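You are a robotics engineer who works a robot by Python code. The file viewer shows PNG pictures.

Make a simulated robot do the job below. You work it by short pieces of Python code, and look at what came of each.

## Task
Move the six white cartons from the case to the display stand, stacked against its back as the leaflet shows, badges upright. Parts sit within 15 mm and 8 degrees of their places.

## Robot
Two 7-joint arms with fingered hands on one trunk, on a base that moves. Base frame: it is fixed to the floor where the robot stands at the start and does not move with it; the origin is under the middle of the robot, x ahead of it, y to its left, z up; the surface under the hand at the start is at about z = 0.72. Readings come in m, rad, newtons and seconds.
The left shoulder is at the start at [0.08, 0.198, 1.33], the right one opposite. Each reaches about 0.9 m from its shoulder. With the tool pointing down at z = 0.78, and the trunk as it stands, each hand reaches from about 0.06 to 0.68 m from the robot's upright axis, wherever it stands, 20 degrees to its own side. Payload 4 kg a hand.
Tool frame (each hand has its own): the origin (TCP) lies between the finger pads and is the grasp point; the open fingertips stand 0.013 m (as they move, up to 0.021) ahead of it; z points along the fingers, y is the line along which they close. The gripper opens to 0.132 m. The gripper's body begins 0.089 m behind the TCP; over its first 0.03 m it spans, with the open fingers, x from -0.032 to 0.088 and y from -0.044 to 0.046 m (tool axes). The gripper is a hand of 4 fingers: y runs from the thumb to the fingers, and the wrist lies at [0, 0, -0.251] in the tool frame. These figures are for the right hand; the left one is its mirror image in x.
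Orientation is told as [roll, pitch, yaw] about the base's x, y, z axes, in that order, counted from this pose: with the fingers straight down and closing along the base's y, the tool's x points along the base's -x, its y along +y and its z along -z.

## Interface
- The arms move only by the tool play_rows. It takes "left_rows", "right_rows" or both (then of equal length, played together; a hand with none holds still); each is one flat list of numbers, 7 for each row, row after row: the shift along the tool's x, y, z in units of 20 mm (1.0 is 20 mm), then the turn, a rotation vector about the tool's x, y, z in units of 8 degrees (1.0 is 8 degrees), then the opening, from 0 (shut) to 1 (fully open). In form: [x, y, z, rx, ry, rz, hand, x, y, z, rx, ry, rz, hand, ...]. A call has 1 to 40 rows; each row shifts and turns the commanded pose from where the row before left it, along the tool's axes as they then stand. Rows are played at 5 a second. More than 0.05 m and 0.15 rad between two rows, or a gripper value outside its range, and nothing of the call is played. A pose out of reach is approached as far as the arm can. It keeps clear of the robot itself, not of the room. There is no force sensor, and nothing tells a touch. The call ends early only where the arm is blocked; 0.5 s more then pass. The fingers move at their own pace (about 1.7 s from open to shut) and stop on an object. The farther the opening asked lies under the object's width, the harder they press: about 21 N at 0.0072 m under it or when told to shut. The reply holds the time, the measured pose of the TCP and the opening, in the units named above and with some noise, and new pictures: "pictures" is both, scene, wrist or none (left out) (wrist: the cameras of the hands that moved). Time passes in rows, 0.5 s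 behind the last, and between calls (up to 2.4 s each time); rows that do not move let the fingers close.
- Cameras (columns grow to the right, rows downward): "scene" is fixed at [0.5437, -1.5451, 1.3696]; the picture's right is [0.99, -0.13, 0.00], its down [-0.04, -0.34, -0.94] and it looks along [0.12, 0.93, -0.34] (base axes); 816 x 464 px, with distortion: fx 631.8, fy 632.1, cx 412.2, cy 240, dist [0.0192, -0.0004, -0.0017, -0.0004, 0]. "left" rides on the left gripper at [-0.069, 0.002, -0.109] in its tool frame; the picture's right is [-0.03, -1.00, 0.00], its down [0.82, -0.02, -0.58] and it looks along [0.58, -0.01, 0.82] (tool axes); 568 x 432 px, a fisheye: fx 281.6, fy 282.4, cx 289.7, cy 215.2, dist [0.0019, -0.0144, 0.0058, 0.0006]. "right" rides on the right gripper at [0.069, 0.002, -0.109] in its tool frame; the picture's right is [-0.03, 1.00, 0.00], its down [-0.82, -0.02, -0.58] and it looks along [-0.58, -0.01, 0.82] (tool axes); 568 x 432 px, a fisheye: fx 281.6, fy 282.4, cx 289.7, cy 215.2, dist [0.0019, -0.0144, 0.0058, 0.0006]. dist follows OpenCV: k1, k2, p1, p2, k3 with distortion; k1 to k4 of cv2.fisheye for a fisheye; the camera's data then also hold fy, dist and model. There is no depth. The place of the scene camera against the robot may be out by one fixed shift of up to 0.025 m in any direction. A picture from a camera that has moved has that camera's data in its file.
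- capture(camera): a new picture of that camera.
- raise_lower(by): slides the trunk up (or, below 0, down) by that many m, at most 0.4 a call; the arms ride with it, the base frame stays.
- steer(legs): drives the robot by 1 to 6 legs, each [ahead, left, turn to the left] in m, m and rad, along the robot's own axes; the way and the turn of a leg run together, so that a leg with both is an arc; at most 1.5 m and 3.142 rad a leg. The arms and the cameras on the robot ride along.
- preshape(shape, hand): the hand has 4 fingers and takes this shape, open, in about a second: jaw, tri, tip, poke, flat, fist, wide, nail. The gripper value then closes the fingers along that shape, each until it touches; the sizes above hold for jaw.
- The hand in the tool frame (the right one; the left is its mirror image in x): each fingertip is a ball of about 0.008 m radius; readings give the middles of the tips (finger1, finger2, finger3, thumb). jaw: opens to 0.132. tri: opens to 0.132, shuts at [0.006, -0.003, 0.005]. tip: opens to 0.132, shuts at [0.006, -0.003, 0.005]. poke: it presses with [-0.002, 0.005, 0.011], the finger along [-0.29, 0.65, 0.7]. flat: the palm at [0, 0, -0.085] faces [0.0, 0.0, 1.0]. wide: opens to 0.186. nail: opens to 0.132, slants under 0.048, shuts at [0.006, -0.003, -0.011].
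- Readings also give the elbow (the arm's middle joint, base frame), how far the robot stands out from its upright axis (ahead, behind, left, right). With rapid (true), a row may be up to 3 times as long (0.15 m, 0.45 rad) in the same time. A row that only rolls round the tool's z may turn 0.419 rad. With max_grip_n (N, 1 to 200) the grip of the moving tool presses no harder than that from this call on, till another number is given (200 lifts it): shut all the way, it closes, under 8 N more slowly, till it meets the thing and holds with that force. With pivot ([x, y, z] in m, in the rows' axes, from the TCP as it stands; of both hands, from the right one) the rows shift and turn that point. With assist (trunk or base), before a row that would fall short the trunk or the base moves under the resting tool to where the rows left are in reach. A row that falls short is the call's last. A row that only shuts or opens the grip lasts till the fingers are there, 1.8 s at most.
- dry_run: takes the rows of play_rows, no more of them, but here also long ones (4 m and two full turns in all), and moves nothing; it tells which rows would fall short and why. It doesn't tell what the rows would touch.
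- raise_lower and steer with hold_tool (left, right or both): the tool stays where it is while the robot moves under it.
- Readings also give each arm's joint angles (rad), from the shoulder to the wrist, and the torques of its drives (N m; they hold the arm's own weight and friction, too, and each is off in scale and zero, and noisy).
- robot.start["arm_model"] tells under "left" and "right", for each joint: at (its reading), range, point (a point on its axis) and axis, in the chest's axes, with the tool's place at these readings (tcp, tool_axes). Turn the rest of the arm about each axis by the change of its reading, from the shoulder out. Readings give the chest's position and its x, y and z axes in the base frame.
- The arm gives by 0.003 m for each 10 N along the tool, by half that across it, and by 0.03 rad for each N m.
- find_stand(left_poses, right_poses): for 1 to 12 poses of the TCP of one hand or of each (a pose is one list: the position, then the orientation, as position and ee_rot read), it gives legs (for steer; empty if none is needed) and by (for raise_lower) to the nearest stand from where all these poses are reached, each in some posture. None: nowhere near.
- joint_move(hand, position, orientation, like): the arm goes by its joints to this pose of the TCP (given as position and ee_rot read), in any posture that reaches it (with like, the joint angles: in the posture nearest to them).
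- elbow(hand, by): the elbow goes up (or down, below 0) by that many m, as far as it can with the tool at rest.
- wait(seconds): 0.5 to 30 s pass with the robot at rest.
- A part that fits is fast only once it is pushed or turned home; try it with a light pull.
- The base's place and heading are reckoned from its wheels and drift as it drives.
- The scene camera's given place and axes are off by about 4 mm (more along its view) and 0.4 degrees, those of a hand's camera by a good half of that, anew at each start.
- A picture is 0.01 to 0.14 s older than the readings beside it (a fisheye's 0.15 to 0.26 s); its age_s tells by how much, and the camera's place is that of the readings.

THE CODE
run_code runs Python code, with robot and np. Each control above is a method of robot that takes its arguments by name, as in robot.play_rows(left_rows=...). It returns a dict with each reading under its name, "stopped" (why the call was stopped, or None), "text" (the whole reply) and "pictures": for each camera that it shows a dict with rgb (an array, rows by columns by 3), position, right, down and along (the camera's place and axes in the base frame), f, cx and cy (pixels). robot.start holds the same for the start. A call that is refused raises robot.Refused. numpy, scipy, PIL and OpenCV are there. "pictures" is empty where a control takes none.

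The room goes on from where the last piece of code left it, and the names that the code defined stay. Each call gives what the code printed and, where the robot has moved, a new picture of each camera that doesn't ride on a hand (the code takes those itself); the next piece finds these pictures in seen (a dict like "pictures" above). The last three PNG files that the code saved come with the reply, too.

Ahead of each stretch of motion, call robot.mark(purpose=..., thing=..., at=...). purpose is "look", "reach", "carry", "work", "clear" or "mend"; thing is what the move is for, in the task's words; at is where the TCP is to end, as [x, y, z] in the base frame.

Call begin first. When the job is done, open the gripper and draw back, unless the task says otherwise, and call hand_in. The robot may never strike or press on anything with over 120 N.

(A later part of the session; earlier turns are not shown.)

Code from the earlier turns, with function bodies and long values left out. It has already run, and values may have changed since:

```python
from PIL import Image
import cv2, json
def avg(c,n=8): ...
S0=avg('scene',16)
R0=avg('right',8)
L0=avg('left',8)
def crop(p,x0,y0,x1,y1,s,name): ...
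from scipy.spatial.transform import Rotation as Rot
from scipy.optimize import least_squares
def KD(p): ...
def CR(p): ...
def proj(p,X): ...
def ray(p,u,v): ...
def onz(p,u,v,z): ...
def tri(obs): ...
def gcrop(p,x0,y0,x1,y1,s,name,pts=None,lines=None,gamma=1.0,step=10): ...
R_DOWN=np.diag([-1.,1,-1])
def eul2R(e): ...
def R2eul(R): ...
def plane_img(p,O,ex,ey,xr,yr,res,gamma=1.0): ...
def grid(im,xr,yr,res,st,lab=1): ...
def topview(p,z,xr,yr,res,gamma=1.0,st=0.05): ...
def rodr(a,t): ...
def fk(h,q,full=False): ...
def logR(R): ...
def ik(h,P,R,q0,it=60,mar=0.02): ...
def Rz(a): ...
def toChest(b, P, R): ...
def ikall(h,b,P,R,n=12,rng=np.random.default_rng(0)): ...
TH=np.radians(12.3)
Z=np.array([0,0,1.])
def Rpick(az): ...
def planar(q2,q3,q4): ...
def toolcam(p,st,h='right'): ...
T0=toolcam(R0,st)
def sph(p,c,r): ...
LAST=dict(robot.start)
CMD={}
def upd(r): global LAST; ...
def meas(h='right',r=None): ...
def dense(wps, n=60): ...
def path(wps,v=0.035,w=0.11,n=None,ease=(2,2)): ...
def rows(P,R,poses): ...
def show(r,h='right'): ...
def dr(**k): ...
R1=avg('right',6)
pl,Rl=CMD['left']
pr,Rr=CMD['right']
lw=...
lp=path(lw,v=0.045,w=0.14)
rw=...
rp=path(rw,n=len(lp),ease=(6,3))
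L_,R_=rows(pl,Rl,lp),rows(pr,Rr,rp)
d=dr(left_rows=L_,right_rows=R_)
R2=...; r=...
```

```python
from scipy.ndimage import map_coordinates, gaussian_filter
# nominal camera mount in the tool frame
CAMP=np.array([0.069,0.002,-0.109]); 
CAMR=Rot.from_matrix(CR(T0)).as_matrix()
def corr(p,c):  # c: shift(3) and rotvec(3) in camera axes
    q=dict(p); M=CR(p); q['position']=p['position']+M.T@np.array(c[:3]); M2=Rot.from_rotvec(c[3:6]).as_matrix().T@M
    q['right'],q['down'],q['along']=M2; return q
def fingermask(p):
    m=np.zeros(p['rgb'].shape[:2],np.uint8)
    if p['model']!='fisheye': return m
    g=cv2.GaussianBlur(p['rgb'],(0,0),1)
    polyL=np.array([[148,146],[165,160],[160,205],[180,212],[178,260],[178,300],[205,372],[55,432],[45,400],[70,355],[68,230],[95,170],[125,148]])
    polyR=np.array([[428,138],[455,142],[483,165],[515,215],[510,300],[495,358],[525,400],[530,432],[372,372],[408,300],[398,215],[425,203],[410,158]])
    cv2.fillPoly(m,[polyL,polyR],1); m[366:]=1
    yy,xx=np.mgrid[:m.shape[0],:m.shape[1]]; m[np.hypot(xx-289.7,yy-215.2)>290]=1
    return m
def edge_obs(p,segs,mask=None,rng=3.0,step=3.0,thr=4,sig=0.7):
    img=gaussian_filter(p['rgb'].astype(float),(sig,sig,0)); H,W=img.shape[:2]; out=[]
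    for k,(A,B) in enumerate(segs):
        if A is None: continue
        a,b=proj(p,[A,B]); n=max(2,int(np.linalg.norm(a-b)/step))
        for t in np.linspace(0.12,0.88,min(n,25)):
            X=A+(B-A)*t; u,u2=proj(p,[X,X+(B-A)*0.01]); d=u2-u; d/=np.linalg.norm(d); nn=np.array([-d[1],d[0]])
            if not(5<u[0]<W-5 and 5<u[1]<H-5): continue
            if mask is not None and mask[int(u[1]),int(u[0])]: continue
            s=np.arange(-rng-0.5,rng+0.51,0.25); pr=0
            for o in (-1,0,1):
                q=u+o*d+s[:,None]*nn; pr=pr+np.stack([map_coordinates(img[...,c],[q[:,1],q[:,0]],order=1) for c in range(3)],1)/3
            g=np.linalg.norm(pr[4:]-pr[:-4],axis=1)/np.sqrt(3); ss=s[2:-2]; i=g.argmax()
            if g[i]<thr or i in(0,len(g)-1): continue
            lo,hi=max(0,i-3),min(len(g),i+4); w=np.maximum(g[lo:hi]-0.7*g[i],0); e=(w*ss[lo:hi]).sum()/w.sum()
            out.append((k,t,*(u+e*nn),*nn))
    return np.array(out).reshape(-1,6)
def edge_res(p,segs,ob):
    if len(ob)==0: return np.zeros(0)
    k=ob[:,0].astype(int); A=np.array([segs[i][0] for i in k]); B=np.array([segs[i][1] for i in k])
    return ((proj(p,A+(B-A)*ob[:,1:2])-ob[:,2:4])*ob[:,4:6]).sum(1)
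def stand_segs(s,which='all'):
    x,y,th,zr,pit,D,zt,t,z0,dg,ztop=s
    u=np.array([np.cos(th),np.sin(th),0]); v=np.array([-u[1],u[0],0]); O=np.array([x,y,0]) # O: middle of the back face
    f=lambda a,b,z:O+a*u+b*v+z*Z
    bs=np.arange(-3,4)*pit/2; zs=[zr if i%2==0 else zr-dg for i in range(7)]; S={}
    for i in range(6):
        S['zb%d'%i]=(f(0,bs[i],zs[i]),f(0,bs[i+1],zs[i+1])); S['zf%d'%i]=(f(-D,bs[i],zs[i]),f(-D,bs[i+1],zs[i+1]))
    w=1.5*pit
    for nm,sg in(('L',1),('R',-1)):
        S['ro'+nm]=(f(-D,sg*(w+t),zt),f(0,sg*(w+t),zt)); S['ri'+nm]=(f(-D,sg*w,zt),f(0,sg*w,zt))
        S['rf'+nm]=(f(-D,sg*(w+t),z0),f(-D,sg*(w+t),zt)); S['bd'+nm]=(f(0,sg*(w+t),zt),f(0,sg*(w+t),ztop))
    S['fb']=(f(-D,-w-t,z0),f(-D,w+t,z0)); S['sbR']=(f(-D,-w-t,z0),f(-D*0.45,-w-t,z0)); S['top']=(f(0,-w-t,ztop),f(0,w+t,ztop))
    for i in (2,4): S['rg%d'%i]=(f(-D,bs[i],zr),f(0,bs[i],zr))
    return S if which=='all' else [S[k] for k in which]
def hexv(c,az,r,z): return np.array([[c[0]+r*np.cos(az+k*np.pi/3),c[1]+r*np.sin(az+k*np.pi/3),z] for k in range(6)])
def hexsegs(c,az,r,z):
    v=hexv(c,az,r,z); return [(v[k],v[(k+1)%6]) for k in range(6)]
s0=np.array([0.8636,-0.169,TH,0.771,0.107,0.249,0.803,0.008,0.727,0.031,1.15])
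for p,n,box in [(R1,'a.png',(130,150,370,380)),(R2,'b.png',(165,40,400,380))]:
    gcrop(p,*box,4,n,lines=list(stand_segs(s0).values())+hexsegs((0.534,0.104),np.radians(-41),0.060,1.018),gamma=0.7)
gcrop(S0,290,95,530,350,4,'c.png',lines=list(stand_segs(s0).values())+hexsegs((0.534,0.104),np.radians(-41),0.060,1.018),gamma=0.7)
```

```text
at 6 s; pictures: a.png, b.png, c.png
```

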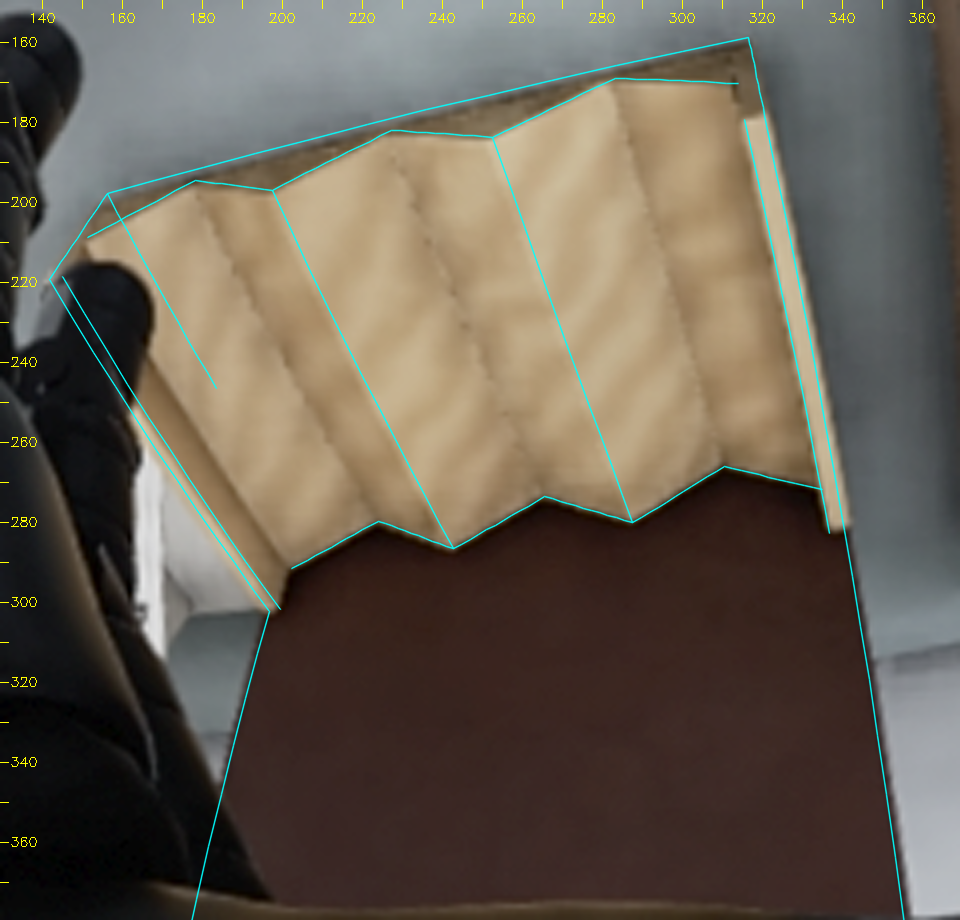

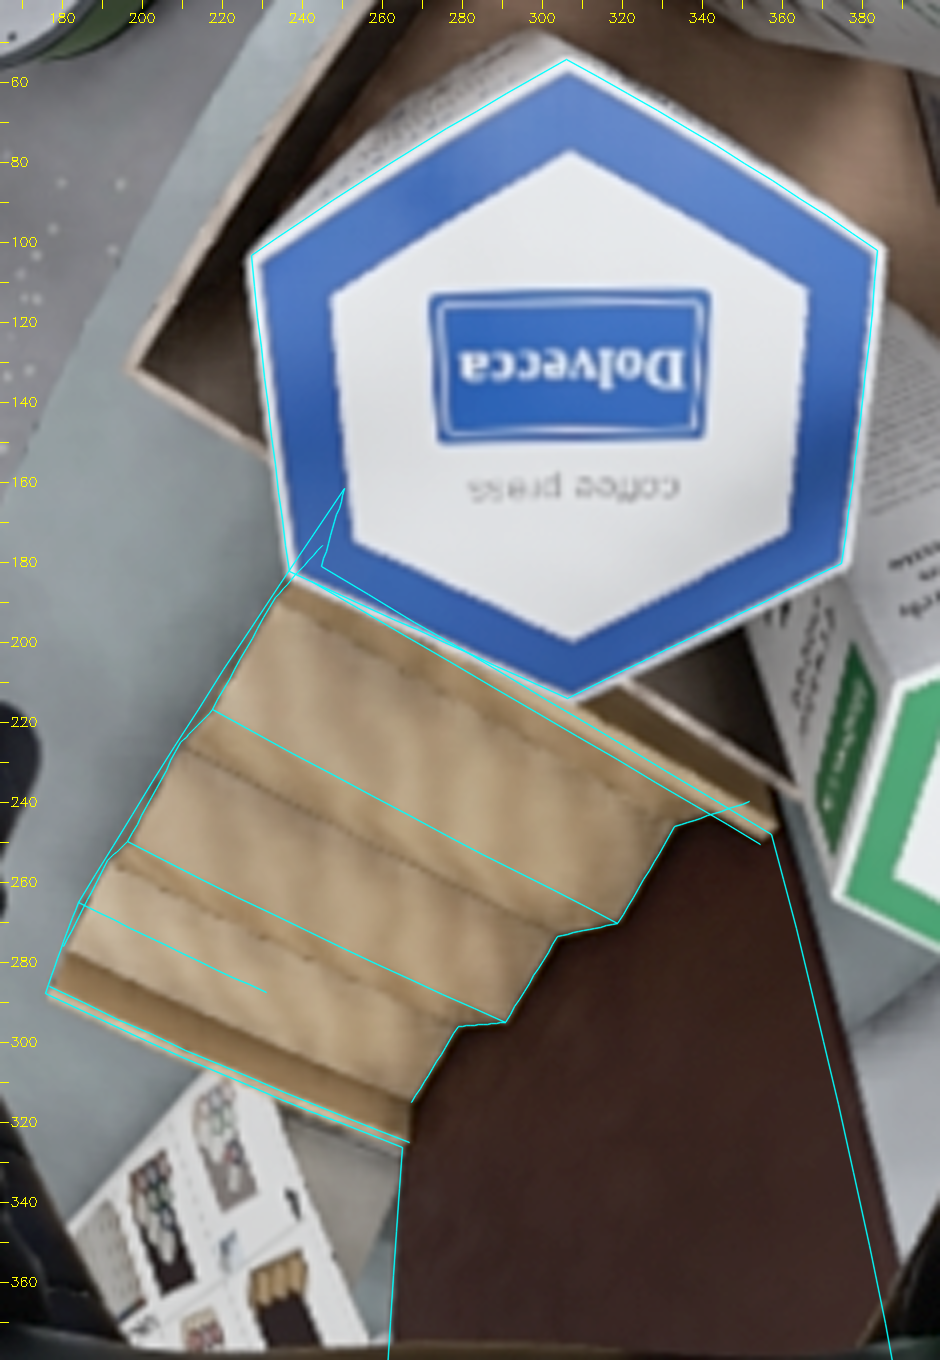

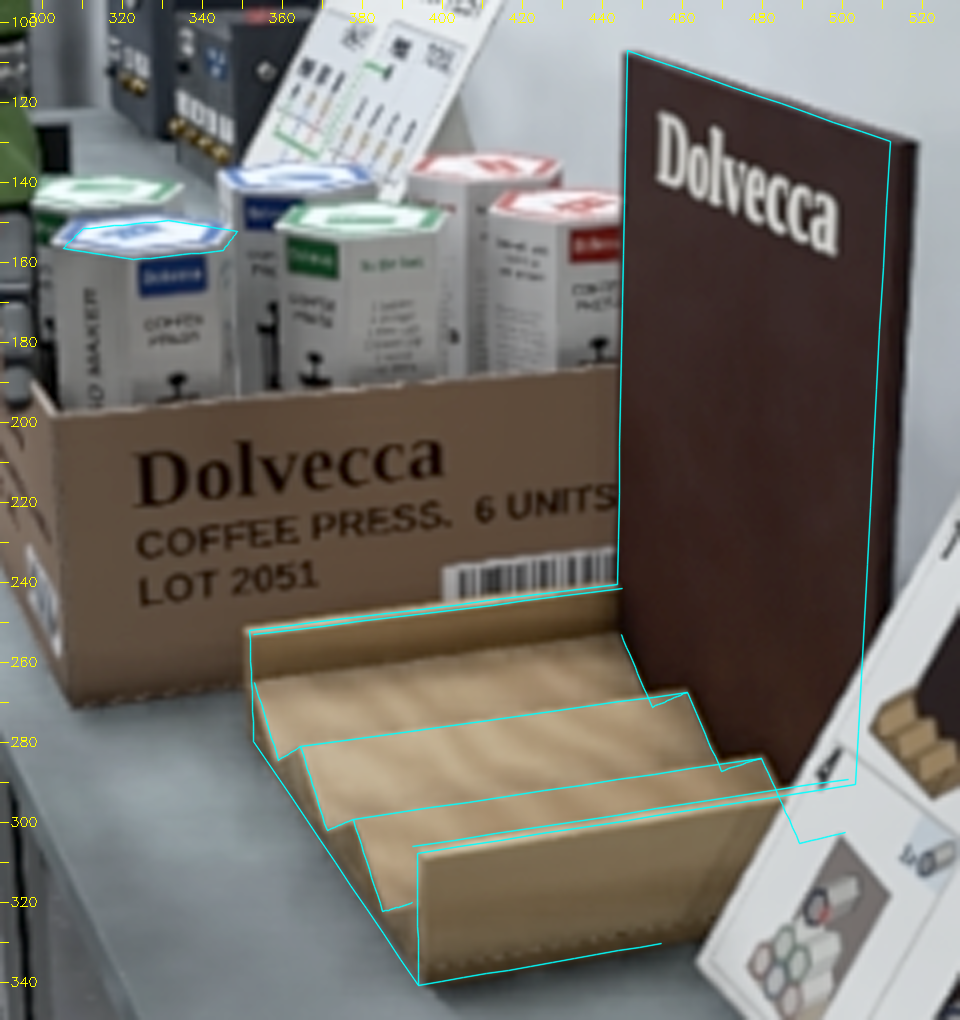

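```python
zb=['zb%d'%i for i in range(6)]; zf=['zf%d'%i for i in range(6)]
views=[(R0,zb+zf+['roL','riL','bdL','bdR','fb']),(R1,zb+zf+['roL','riL','bdL','bdR','fb','roR']),(R2,zb[:5]+['bdL','bdR','roR']),
       (S0,['zb1','zb3','zb5','zf1','zf3','zf5','roL','bdL','rfL','rfR','fb','sbR','top'][0:0]+['zb3','zb5','zf1','zf3','zf5','roL','bdL','rfL','rfR','fb','sbR'])]
# params: stand 11, handcam 6, scene 6, per-view 3x6, B1 (x,y,az,z,r_in), B2 (x,y,az)
x0=np.r_[s0,np.zeros(12),np.zeros(18),0.534,0.104,np.radians(-41),1.018,0.0455,0.648,0.284,np.radians(95)]
def cams(x):
    return [corr(corr(views[i][0],x[11:17]),x[23+6*i:29+6*i]) for i in range(3)]+[corr(S0,x[17:23])]
def allsegs(x,i):
    S=stand_segs(x[:11],views[i][1]); b=x[41:46]; c=x[46:49]
    if i<3: S=S+hexsegs(b[:2],b[2],b[4],b[3])
    if i in(1,2): S=S+hexsegs(c[:2],c[2],b[4],b[3])
    return S
x=x0.copy(); FM=fingermask(R0)
for it,rg in enumerate([3.5,2.5,2.0]):
    cs=cams(x); OB=[edge_obs(cs[i],allsegs(x,i),FM if i<3 else None,rng=rg) for i in range(4)]
    def f(x):
        cs=cams(x); r=[edge_res(cs[i],allsegs(x,i),OB[i]) for i in range(4)]
        pri=np.r_[x[11:14]/0.002,x[14:17]/0.004,x[17:20]/0.015,x[20:23]/0.007,(x[23:41].reshape(3,6)/np.array([4e-4]*3+[1e-3]*3)).ravel(),(x[10]-1.15)/0.01]
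        return np.r_[np.concatenate(r),pri*1.0]
    sol=least_squares(f,x,loss='soft_l1',f_scale=0.5,x_scale=0.001); x=sol.x
    cs=cams(x); print([ (len(OB[i]),np.median(abs(edge_res(cs[i],allsegs(x,i),OB[i]))).round(2)) for i in range(4)])
np.set_printoptions(precision=4)
print('stand',x[:11],np.degrees(x[2])); print('hand',x[11:17],'scene',x[17:23]); print(x[23:41].reshape(3,6)); print('B1',x[41:46],np.degrees(x[43]),'B2',x[46:49],np.degrees(x[48]))
XB=x.copy(); cs=cams(x)
gcrop(cs[1],130,150,568,380,3,'a.png',lines=allsegs(x,1),gamma=0.7)
gcrop(cs[2],165,10,568,380,3,'b.png',lines=allsegs(x,2),gamma=0.7)
gcrop(cs[3],290,95,530,350,4,'c.png',lines=list(stand_segs(x[:11]).values())+hexsegs(x[41:43],x[43],0.061,x[44])+hexsegs(x[46:48],x[48],0.061,x[44]),gamma=0.7)
```

```text
[(219, np.float64(0.09)), (248, np.float64(0.12)), (214, np.float64(0.09)), (132, np.float64(0.41))]
[(226, np.float64(0.09)), (245, np.float64(0.1)), (222, np.float64(0.05)), (136, np.float64(0.39))]
[(227, np.float64(0.09)), (247, np.float64(0.1)), (235, np.float64(0.06)), (130, np.float64(0.39))]
stand [ 0.8655 -0.1698  0.2207  0.7685  0.1081  0.2489  0.7914  0.0109  0.7267  0.0309  1.15  ] 12.645735546080994
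hand [-0.0002 -0.0005 -0.0006 -0.0003  0.0003  0.0001] scene [-0.0012  0.0197  0.0125  0.0061  0.0033 -0.0095]
[[-0.0001  0.0006  0.0001 -0.0006 -0.0002 -0.0003]
 [ 0.     -0.0002 -0.0003  0.0004  0.0001  0.0005]
 [ 0.     -0.0001  0.0001  0.0001  0.0001 -0.0001]]
B1 [ 0.5346  0.1043 -0.7094  1.018   0.046 ] -40.64657345847074 B2 [0.647  0.2925 1.7002] 97.41274628502984
at 6 s; pictures: a.png, b.png, c.png
```

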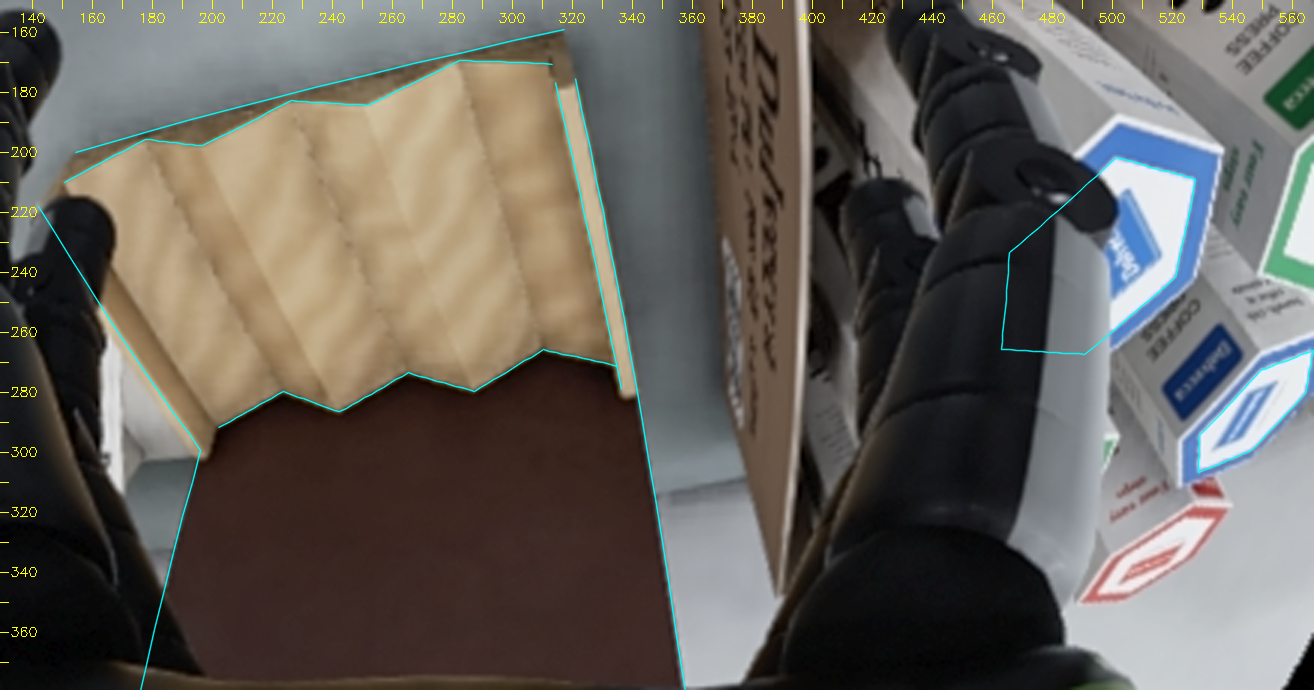

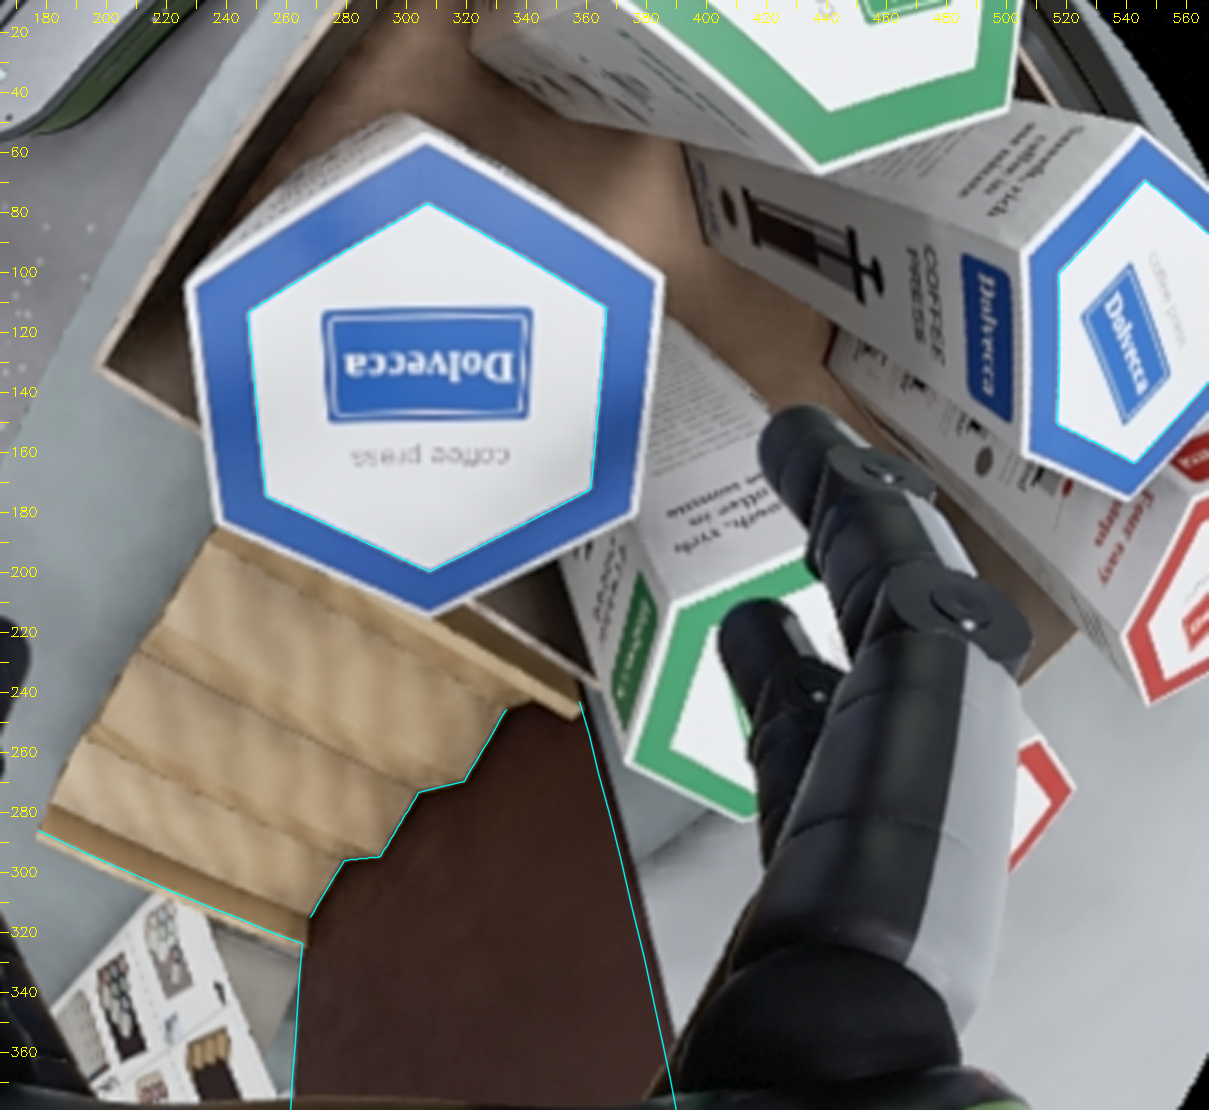

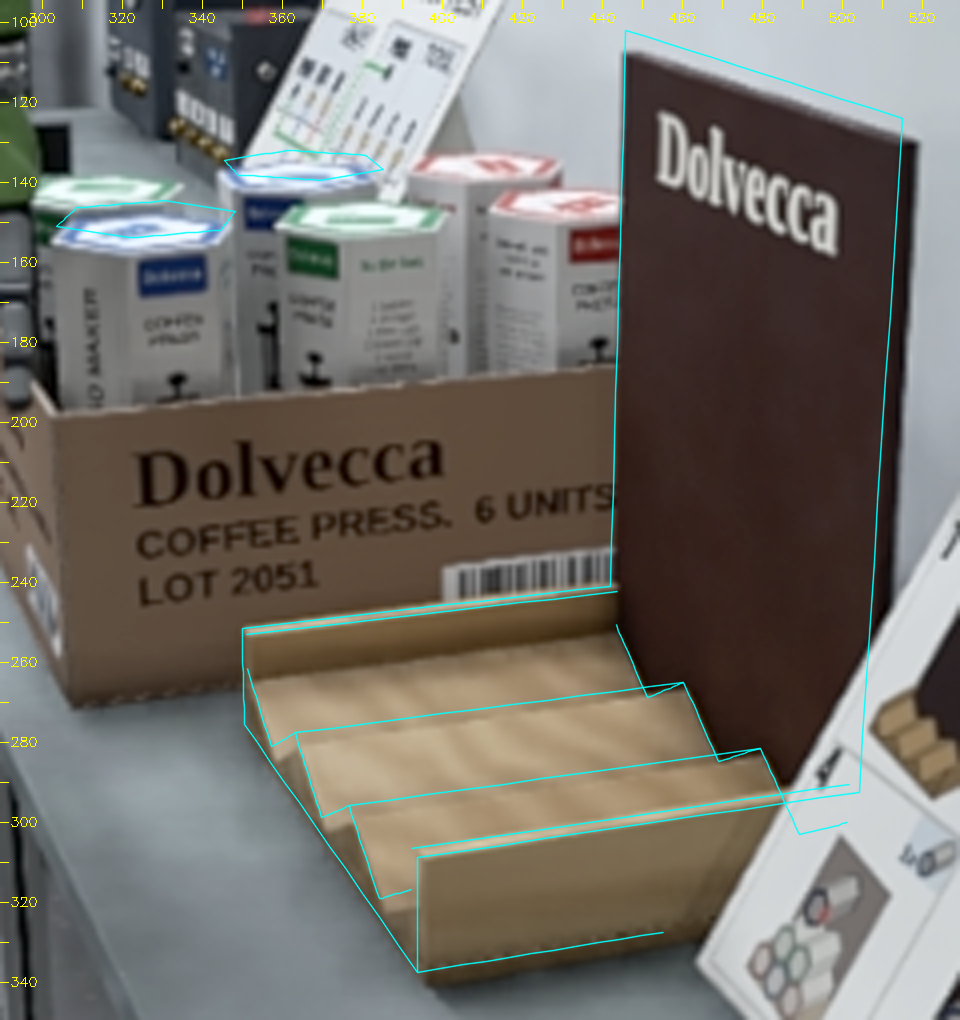

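```python
views=[(R0,zb+zf+['roL','riL','bdL','bdR']),(R1,zb+zf+['roL','riL','bdL','bdR']),(R2,zb[:5]+['bdL','bdR']),(S0,['zb3','zb5','zf1','zf3','zf5','bdL','rfL','rfR'])]
def manual(x):
    S=stand_segs(x[:11]); cs=cams(x); hb=hexv(x[41:43],x[43],x[45]/0.75,x[44])
    L=[(0,S['roL'][0],(328.5,211.5)),(0,S['roL'][1],(347.7,318)),(0,S['rfL'][0],(322,185)),(1,S['roL'][0],(321.5,177.5)),(1,S['roL'][1],(342,281.5)),(1,S['rfL'][0],(317.3,160.5)),
       (2,S['roR'][0],(177,289)),(2,S['roR'][1],(265,328)),(2,S['roL'][1],(359,246.5)),
       (3,S['roL'][0],(350.5,251.5)),(3,S['roR'][0],(394.5,309)),(3,S['rfR'][0],(395.5,341.5)),(3,S['rg4'][0],(364.5,281)),(3,S['rg2'][0],(378,301)),(3,S['rg4'][1],(461,267)),(3,S['rg2'][1],(480,283.5)),
       (3,S['top'][1],(445.5,108)),(3,S['top'][0],(514,131.5)),(3,hb[0],(343.5,156.5)),(3,hb[5],(321.5,158.5)),(3,hb[4],(302.5,155.5)),(3,hb[1],(347,151))]
    return np.array([proj(cs[i],X)[0]-uv for i,X,uv in L])
x=XB.copy(); x[17:23]=0; x[6]=0.801; x[8]=0.722
for it,rg in enumerate([2.5,2.0,2.0]):
    cs=cams(x); OB=[edge_obs(cs[i],allsegs(x,i),FM if i<3 else None,rng=rg) for i in range(4)]
    def f(x):
        cs=cams(x); r=[edge_res(cs[i],allsegs(x,i),OB[i])*(1 if i<3 else 0.3*(it>0)) for i in range(4)]
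        pri=np.r_[x[11:14]/0.002,x[14:17]/0.004,x[17:20]/0.015,x[20:23]/0.007,(x[23:41].reshape(3,6)/np.array([4e-4]*3+[1e-3]*3)).ravel()]
        return np.r_[np.concatenate(r),pri*0.7,manual(x).ravel()]
    sol=least_squares(f,x,loss='soft_l1',f_scale=0.5,x_scale=0.001); x=sol.x
    cs=cams(x); print([ (len(OB[i]),np.median(abs(edge_res(cs[i],allsegs(x,i),OB[i]))).round(2)) for i in range(4)])
print('stand',x[:11],np.degrees(x[2])); print('hand',x[11:17],'scene',x[17:23]); print(x[23:41].reshape(3,6)); print('B1',x[41:46],np.degrees(x[43]),'B2',x[46:49],np.degrees(x[48])); print(manual(x).round(1).T)
XB=x.copy(); cs=cams(x)
gcrop(cs[2],215,40,400,225,6,'b.png',lines=hexsegs(x[41:43],x[43],0.0613,x[44]),gamma=1.0)
gcrop(cs[3],290,95,530,350,4,'c.png',lines=list(stand_segs(x[:11]).values())+hexsegs(x[41:43],x[43],0.061,x[44])+hexsegs(x[46:48],x[48],0.061,x[44]),gamma=0.7)
Image.fromarray(topview(cs[2],x[44],(0.42,0.92),(0.0,0.42),0.0005)).save('a.png')
# carton foot: B2 bottom corners
print(onz(cs[2],391.5,56,0.725),onz(cs[2],400,91,0.725),hexv(x[46:48],x[48],0.0613,0.725))
```

```text
[(207, np.float64(0.09)), (216, np.float64(0.09)), (212, np.float64(0.07)), (76, np.float64(0.43))]
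[(208, np.float64(0.09)), (217, np.float64(0.09)), (212, np.float64(0.06)), (72, np.float64(0.26))]
[(208, np.float64(0.09)), (217, np.float64(0.1)), (212, np.float64(0.06)), (72, np.float64(0.28))]
stand [ 0.8665 -0.1705  0.2201  0.7681  0.1086  0.2494  0.8005  0.0107  0.7278  0.0311  1.1428] 12.60845183603295
hand [-0.0005 -0.0006 -0.0005 -0.0011  0.0004  0.0004] scene [0.0011 0.0039 0.0067 0.0007 0.0013 0.003 ]
[[-0.0001  0.0006  0.0001 -0.0002 -0.0002 -0.0003]
 [ 0.     -0.0004 -0.0001  0.0005  0.0002  0.0007]
 [ 0.     -0.     -0.     -0.0003  0.0001 -0.0003]]
B1 [ 0.5346  0.1039 -0.7095  1.018   0.046 ] -40.65046737285311 B2 [0.6471 0.2922 1.7007] 97.44462649954059
[[-0.2  0.4  0.7  0.2  0.   0.4 -0.8 -0.1 -0.2  0.1  0.6  0.  -0.3 -0.1  0.1  0.4 -0.8 -0.2  0.6 -0.3  0.4  0.7]
 [ 0.9 -0.1 -0.2  0.9  0.  -0.9 -0.  -1.3 -0.2  0.2  0.3 -0.3  0.6 -0.9  0.5  0.6 -0.1  0.1 -0.7 -0.3 -0.1 -0.1]]
[0.5983 0.2569 0.725 ] [0.6577 0.2325 0.725 ] [[0.6391 0.353  0.725 ]
 [0.5905 0.3157 0.725 ]
 [0.5984 0.255  0.725 ]
 [0.655  0.2314 0.725 ]
 [0.7037 0.2687 0.725 ]
 [0.6957 0.3295 0.725 ]]
at 6 s; pictures: b.png, c.png, a.png
```

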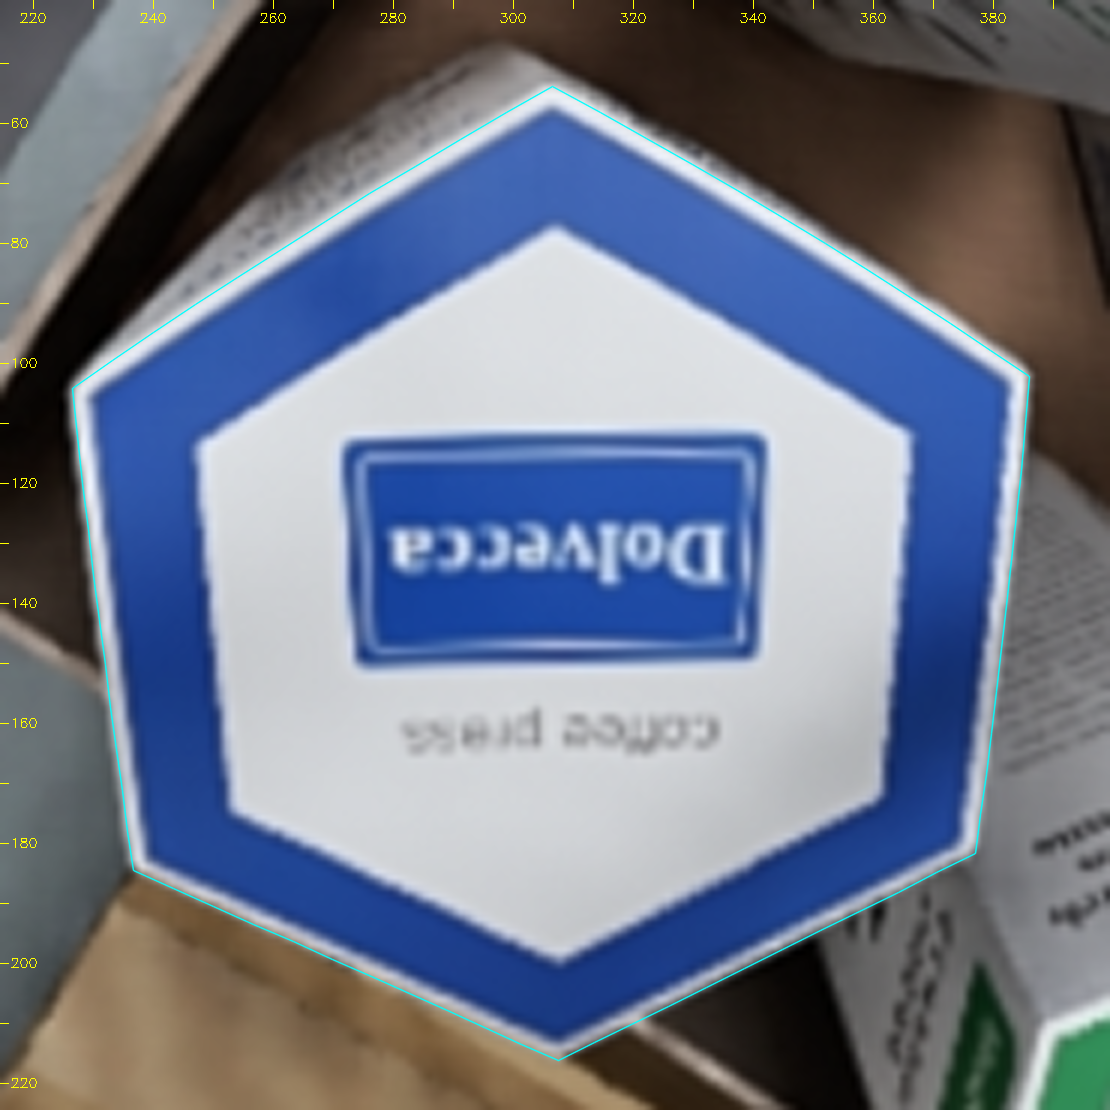

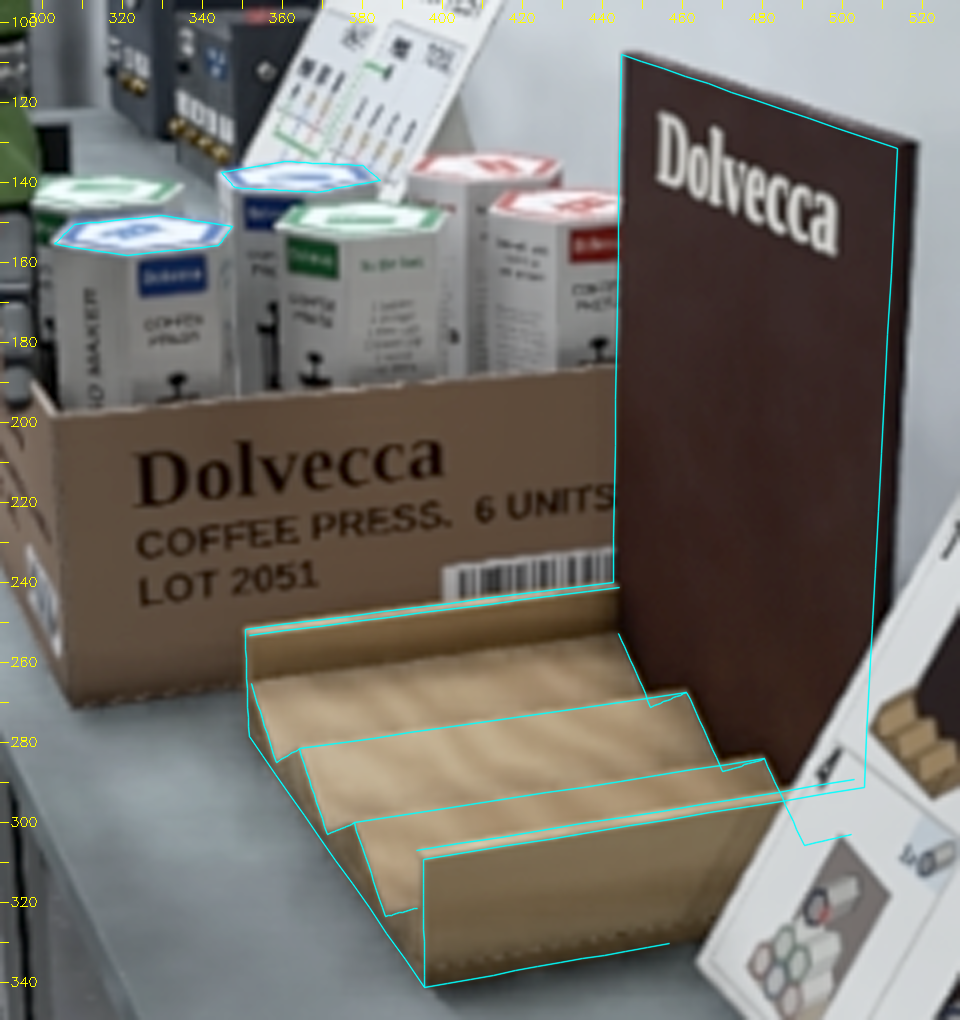

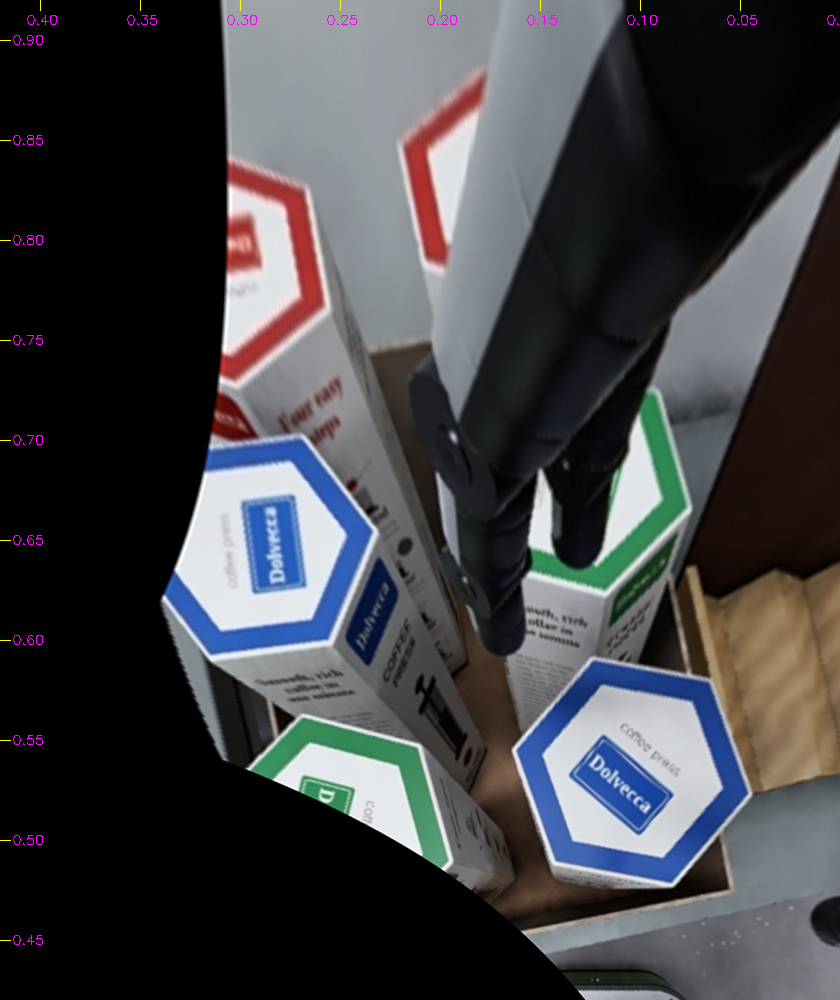

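```python
HC=XB[11:17].copy(); SC=XB[17:23].copy(); ST=XB[:11].copy()
TH=ST[2]; U=np.array([np.cos(TH),np.sin(TH),0]); V=np.array([-np.sin(TH),np.cos(TH),0]); O=np.array([ST[0],ST[1],0])
RC=0.0611; LC=0.288; PIT=0.1084; ZTOP=1.018; ZC=[0.798,0.889,0.980]
def Ry(a): return rodr(np.array([0,1.,0]),a)
def RR(yaw,up,roll=0): return Rz(np.radians(yaw))@Ry(-np.radians(up))@Rpick(0)@Rz(np.radians(roll))
Rplace=RR(np.degrees(TH),90)
def SP(a,b,z): return O+a*U+b*V+z*Z
cs=cams(XB); print('case corners',onz(cs[2],197.5,131.5,0.926),onz(cs[1],395.5,139,0.926),tri([(cs[2],197.5,131.5),(cs[1],395.5,139)]),onz(cs[1],391,349,0.926),onz(L0,86,71,0.926))
CART={'B1':[0.5346,0.1039,-40.65],'G1':[0.681,0.134,77],'R1':[0.828,0.167,137],'G2':[0.503,0.254,-104],'B2':[0.6471,0.2922,97.4],'R2':[0.790,0.316,-170]}
PLACED=[]
CASE0=np.array([0.4735,0.006,0]); CASE=(0.48,0.325,0.926)
def sdbox(X,lo,hi):
    q=np.maximum(lo-X,X-hi); return np.linalg.norm(np.maximum(q,0),axis=1)+np.minimum(q.max(1),0)
def sdhex(a,b,c,half):  # a along vertex direction, b across flats, c axial from middle
    d=np.max([abs(b),abs(a)*0.866+abs(b)*0.5],0)-RC*0.866; e=abs(c)-half
    return np.hypot(np.maximum(d,0),np.maximum(e,0))+np.minimum(np.maximum(d,e),0)
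def obst(X,skip=()):
    D={}; Y=np.stack([(X-CASE0)@U,(X-CASE0)@V,X[:,2]],1); a,b,h=CASE
    D['case']=np.min([sdbox(Y,np.array(l),np.array(u)) for l,u in [((0,0,0.7),(0.005,b,h)),((a-0.005,0,0.7),(a,b,h)),((0,0,0.7),(a,0.005,h)),((0,b-0.005,0.7),(a,b,h))]],0)
    for k,(x,y,az) in CART.items():
        if k in skip: continue
        Y=(X-[x,y,ZTOP-LC/2])@Rz(np.radians(az)); D[k]=sdhex(Y[:,0],Y[:,1],Y[:,2],LC/2)
    Y=np.stack([(X-O)@U,(X-O)@V,X[:,2]],1)
    D['board']=sdbox(Y,np.array([0,-0.174,0.7]),np.array([0.012,0.174,1.143]))
    D['rails']=np.minimum(sdbox(Y,np.array([-0.25,0.163,0.7]),np.array([0,0.174,0.8005])),sdbox(Y,np.array([-0.25,-0.174,0.7]),np.array([0,-0.163,0.8005])))
    zz=ST[3]-ST[9]+abs((Y[:,1]+PIT/2)%PIT-PIT/2)*np.tan(np.pi/6)
    D['bed']=np.maximum((Y[:,2]-zz)*0.866,np.maximum(-0.25-Y[:,0],abs(Y[:,1])-0.17))
    D['table']=sdbox(Y,np.array([-0.40,-0.7,0.69]),np.array([0.3,0.64,0.727]))
    D['leaflet']=sdbox(Y,np.array([-0.11,-0.65,0.7]),np.array([0.15,-0.19,1.0]))
    for i,(a,b,z) in enumerate(PLACED): D['p%d'%i]=sdhex(Y[:,2]-z,Y[:,1]-b,Y[:,0]-(a-LC/2),LC/2)
    return D
def cartpts(z0=-0.013):
    v=hexv((0,0),0,RC,0); e=np.vstack([v,(v+np.roll(v,1,0))/2]); return np.vstack([e+[0,0,z] for z in np.linspace(z0,z0+LC,20)]+[e*0.5+[0,0,z0+LC]])
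def handpts(g=0.85):
    y=0.016+0.066*g; P=[[sx*0.027,sy*yy,z] for sx in(1,-1) for sy in(1,-1) for yy,z in[(y,0.015),(y,-0.02),(y-0.005,-0.05),(0.046,-0.09),(0.046,-0.15)]]
    P+=[[0.09,sy*0.025,z] for sy in(1,-1) for z in(-0.089,-0.125)]
    P+=[[0.055*np.cos(t),0.055*np.sin(t),z] for t in np.arange(8)*np.pi/4 for z in(-0.19,-0.25,-0.30)]
    return np.array(P)
def clear(poses,skip=(),carry=True,z0=-0.013):
    res={}
    for i,(P,R,g) in enumerate(poses):
        for nm,pts in ([('c',cartpts(z0))] if carry else [])+[('h',handpts(0.82 if carry else g))]:
            for k,d in obst(P+pts@R.T,skip).items():
                if d.min()<res.get(nm+':'+k,(0.04,))[0]: res[nm+':'+k]=(round(float(d.min()),4),i)
    return res
def jsim(poses,q0,b,h='right',pr=3):
    q=np.array(q0); out=[]
    for i,(P,R,g) in enumerate(poses):
        q2,e=ik(h,*toChest(b,P,R),q,mar=0.0); dq=abs(q2-q).max(); q=q2; out.append(q)
        if pr and (i%pr==0 or e>1e-3 or i==len(poses)-1): print(i,P.round(3),q.round(2),'dq%.2f'%dq,'ERR %.3f'%e if e>1e-3 else '')
    return out
Pg=np.array([0.5346,0.1039,1.005]); Rg=Rpick(np.radians(-40.65)); pr,Rr=CMD['right']
w1=[(pr,Rr,0.93),(pr*0.6+0.4*Pg+[0,0,0.02],Rpick(np.radians(200)),0.93),(Pg+[0,0,0.06],Rpick(np.radians(260)),0.93),(Pg+[0,0,0.045],Rg,0.93)]
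w2=[(Pg,Rg,0),(Pg+[0,0,0.12],Rg,0),(Pg+[0,0,0.222],Rg,0),(np.array([0.545,-0.03,1.228]),RR(-30,10),0),(np.array([0.53,-0.13,1.17]),RR(-18,40),0),(np.array([0.52,-0.2,1.03]),RR(-8,78),0),(SP(-0.32,0,0.93),Rplace,0)]
p1=path(w1,w=0.14); p2=path(w2); print(len(p1),len(p2)); print(clear(p2,('B1',)))
b=(0.002,0.001,0,1.425); qs=jsim(p1+[(Pg,Rg,0)]+p2,LAST['right_joint angles'],b)
co=p1[3::4]+[p1[-1],(Pg,Rg,0)]+p2[1::2][-31:]; print(len(co),dr(right_rows=rows(pr,Rr,co)))
```

```text
case corners [0.4747 0.0107 0.926 ] [0.4725 0.0064 0.926 ] (array([0.4745, 0.0084, 0.9209]), [array([-0. , -0.2]), array([-0.1,  0.1])]) [0.9188 0.1015 0.926 ] [0.4131 0.3152 0.926 ]
25 28
{'c:case': (0.0153, 0), 'c:G1': (0.0254, 7), 'c:table': (0.0133, 0), 'h:G1': (0.0265, 0), 'h:G2': (0.039, 0)}
0 [0.528 0.097 1.089] [-0.58  0.41  0.88  0.66  2.12  2.55  1.8 ] dq0.03 
3 [0.529 0.098 1.084] [-0.58  0.4   0.92  0.59  2.17  2.48  1.49] dq0.12 
6 [0.53  0.099 1.079] [-0.58  0.4   0.96  0.52  2.22  2.41  1.13] dq0.12 
9 [0.531 0.1   1.074] [-0.58  0.4   1.    0.45  2.27  2.34  0.77] dq0.12 
12 [0.533 0.103 1.07 ] [-0.58  0.41  1.03  0.37  2.32  2.28  0.4 ] dq0.12 
15 [0.535 0.104 1.066] [-0.59  0.41  1.06  0.3   2.36  2.22  0.03] dq0.12 
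18 [0.535 0.104 1.06 ] [-0.59  0.41  1.09  0.23  2.39  2.16 -0.34] dq0.13 
21 [0.535 0.104 1.054] [-0.59  0.42  1.12  0.16  2.42  2.1  -0.72] dq0.13 
24 [0.535 0.104 1.05 ] [-0.59  0.42  1.13  0.12  2.45  2.06 -0.97] dq0.04 
27 [0.535 0.104 1.039] [-0.59  0.42  1.11  0.13  2.46  2.04 -0.96] dq0.06 
30 [0.535 0.104 1.142] [-0.59  0.52  1.27  0.03  2.3   2.3  -1.12] dq0.10 
33 [0.536 0.086 1.227] [-0.56  0.64  1.32  0.03  2.04  2.63 -1.42] dq0.12 
36 [ 0.545 -0.016  1.228] [-0.43  0.3   1.66  0.11  1.92  2.63 -1.74] dq0.13 
39 [ 0.538 -0.089  1.207] [-0.39 -0.23  1.63  0.86  1.83  2.51 -1.93] dq0.22 
42 [ 0.529 -0.135  1.165] [-0.37 -0.6   1.36  1.48  2.06  1.99 -1.71] dq0.20 
45 [ 0.523 -0.168  1.108] [-0.32 -0.76  0.93  1.81  2.25  1.26 -1.33] dq0.26 
48 [ 0.52  -0.199  1.031] [-0.16 -0.68  0.46  1.78  2.08  0.42 -0.69] dq0.29 
51 [ 0.543 -0.232  0.953] [ 0.29 -0.14 -0.26  1.66  2.27 -0.57 -0.48] dq0.32 
53 [ 0.554 -0.24   0.93 ] [ 0.41 -0.01 -0.29  1.45  2.3  -0.86 -0.42] dq0.08 
22 ok
at 6 s; pictures: scene
```

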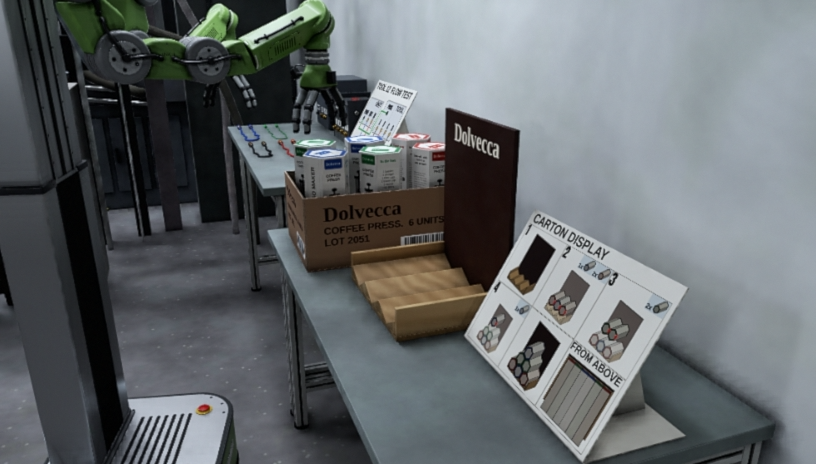

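```python
def play(poses,h='right',**k):
    P,R=CMD[h]
    for i in range(0,len(poses),40):
        ch=poses[i:i+40]
        r=upd(robot.play_rows(**{h+'_rows':rows(P,R,ch)},**k)); P,R=ch[-1][:2]; CMD[h]=(P,R)
        if r['stopped'] or any('short' in kk for kk in r): print(r['text']); break
    show(r,h); p,Rm=meas(h); print('  err',(p-CMD[h][0]).round(4),np.degrees(logR(Rm@CMD[h][1].T)).round(2),'tips',r[h+'_fingertips'])
    return r
def hand(n=6):
    return corr(avg('right',n),HC)
def scene(n=4): return corr(avg('scene',n),SC)
def save2(p,name,lines=None,gamma=0.8): gcrop(p,0,0,p['rgb'].shape[1],p['rgb'].shape[0],2,name,lines=lines,gamma=gamma,step=20)
def fithex(p,c,az,z,rin=0.046,mask=None,freez=False,rngs=(5,3,2)):
    x=np.array([c[0],c[1],az,z]); mask=FM if mask is None else mask
    for rg in rngs:
        sg=lambda x:hexsegs(x[:2],x[2],rin,x[3] if freez else z)
        ob=edge_obs(p,sg(x),mask,rng=rg,thr=10)
        x=least_squares(lambda x:np.r_[edge_res(p,sg(x),ob),(x[3]-z)*1],x,loss='soft_l1',f_scale=0.5,x_scale=0.001).x
    return x,len(ob),np.median(abs(edge_res(p,sg(x),ob)))
robot.mark(purpose='reach',thing='blue carton (near, front of the case)',at=list(Pg))
w1=[(pr,Rr,0.93),(np.array([0.531,0.100,1.078]),Rpick(np.radians(200)),0.95),(Pg+[0,0,0.058],Rpick(np.radians(260)),0.95),(Pg+[0,0,0.040],Rg,0.95),(Pg,Rg,0.95)]
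p1=path(w1,v=0.014,w=0.14,ease=(1,2)); print(len(p1),clear(p1,carry=False))
r=play(p1)
R3=hand(); print(fithex(R3,(0.5346,0.1039),np.radians(-40.65),1.018,freez=True))
save2(R3,'a.png',hexsegs((0.5346,0.1039),np.radians(-40.65),0.046,1.018))
gcrop(scene(),260,60,400,220,6,'b.png',gamma=0.6)
```

```text
27 {'h:B1': (0.0258, 26), 'h:G1': (0.0225, 23), 'h:G2': (0.0343, 26)}
stopped None t 11.5 pos [0.534, 0.1021, 1.0068] rot [0.004, 0.001, 2.431] w 0.1245
  q [-0.583, 0.379, 0.965, 0.33, 2.443, 2.061, -0.972] tq [-0.55, 16.06, 13.69, 7.29, 0.09, 0.06, 0.06]
  base [0.0015, 0.0004, -0.005] chest [0.0036, 0.0029, 1.4216] trunk [-0.835, 0.005]
  err [-0.0006 -0.0018  0.0018] [-0.21  0.11 -0.06] tips [[0.0176, 0.0706, 0.005], [-0.0174, 0.0702, 0.0053], [-0.0187, -0.0708, 0.005], [0.0185, -0.0703, 0.0051]]
(array([ 0.5376,  0.1067, -0.7102,  1.0146]), 150, np.float64(0.06245390081564693))
at 12 s; pictures: scene, a.png, b.png
```

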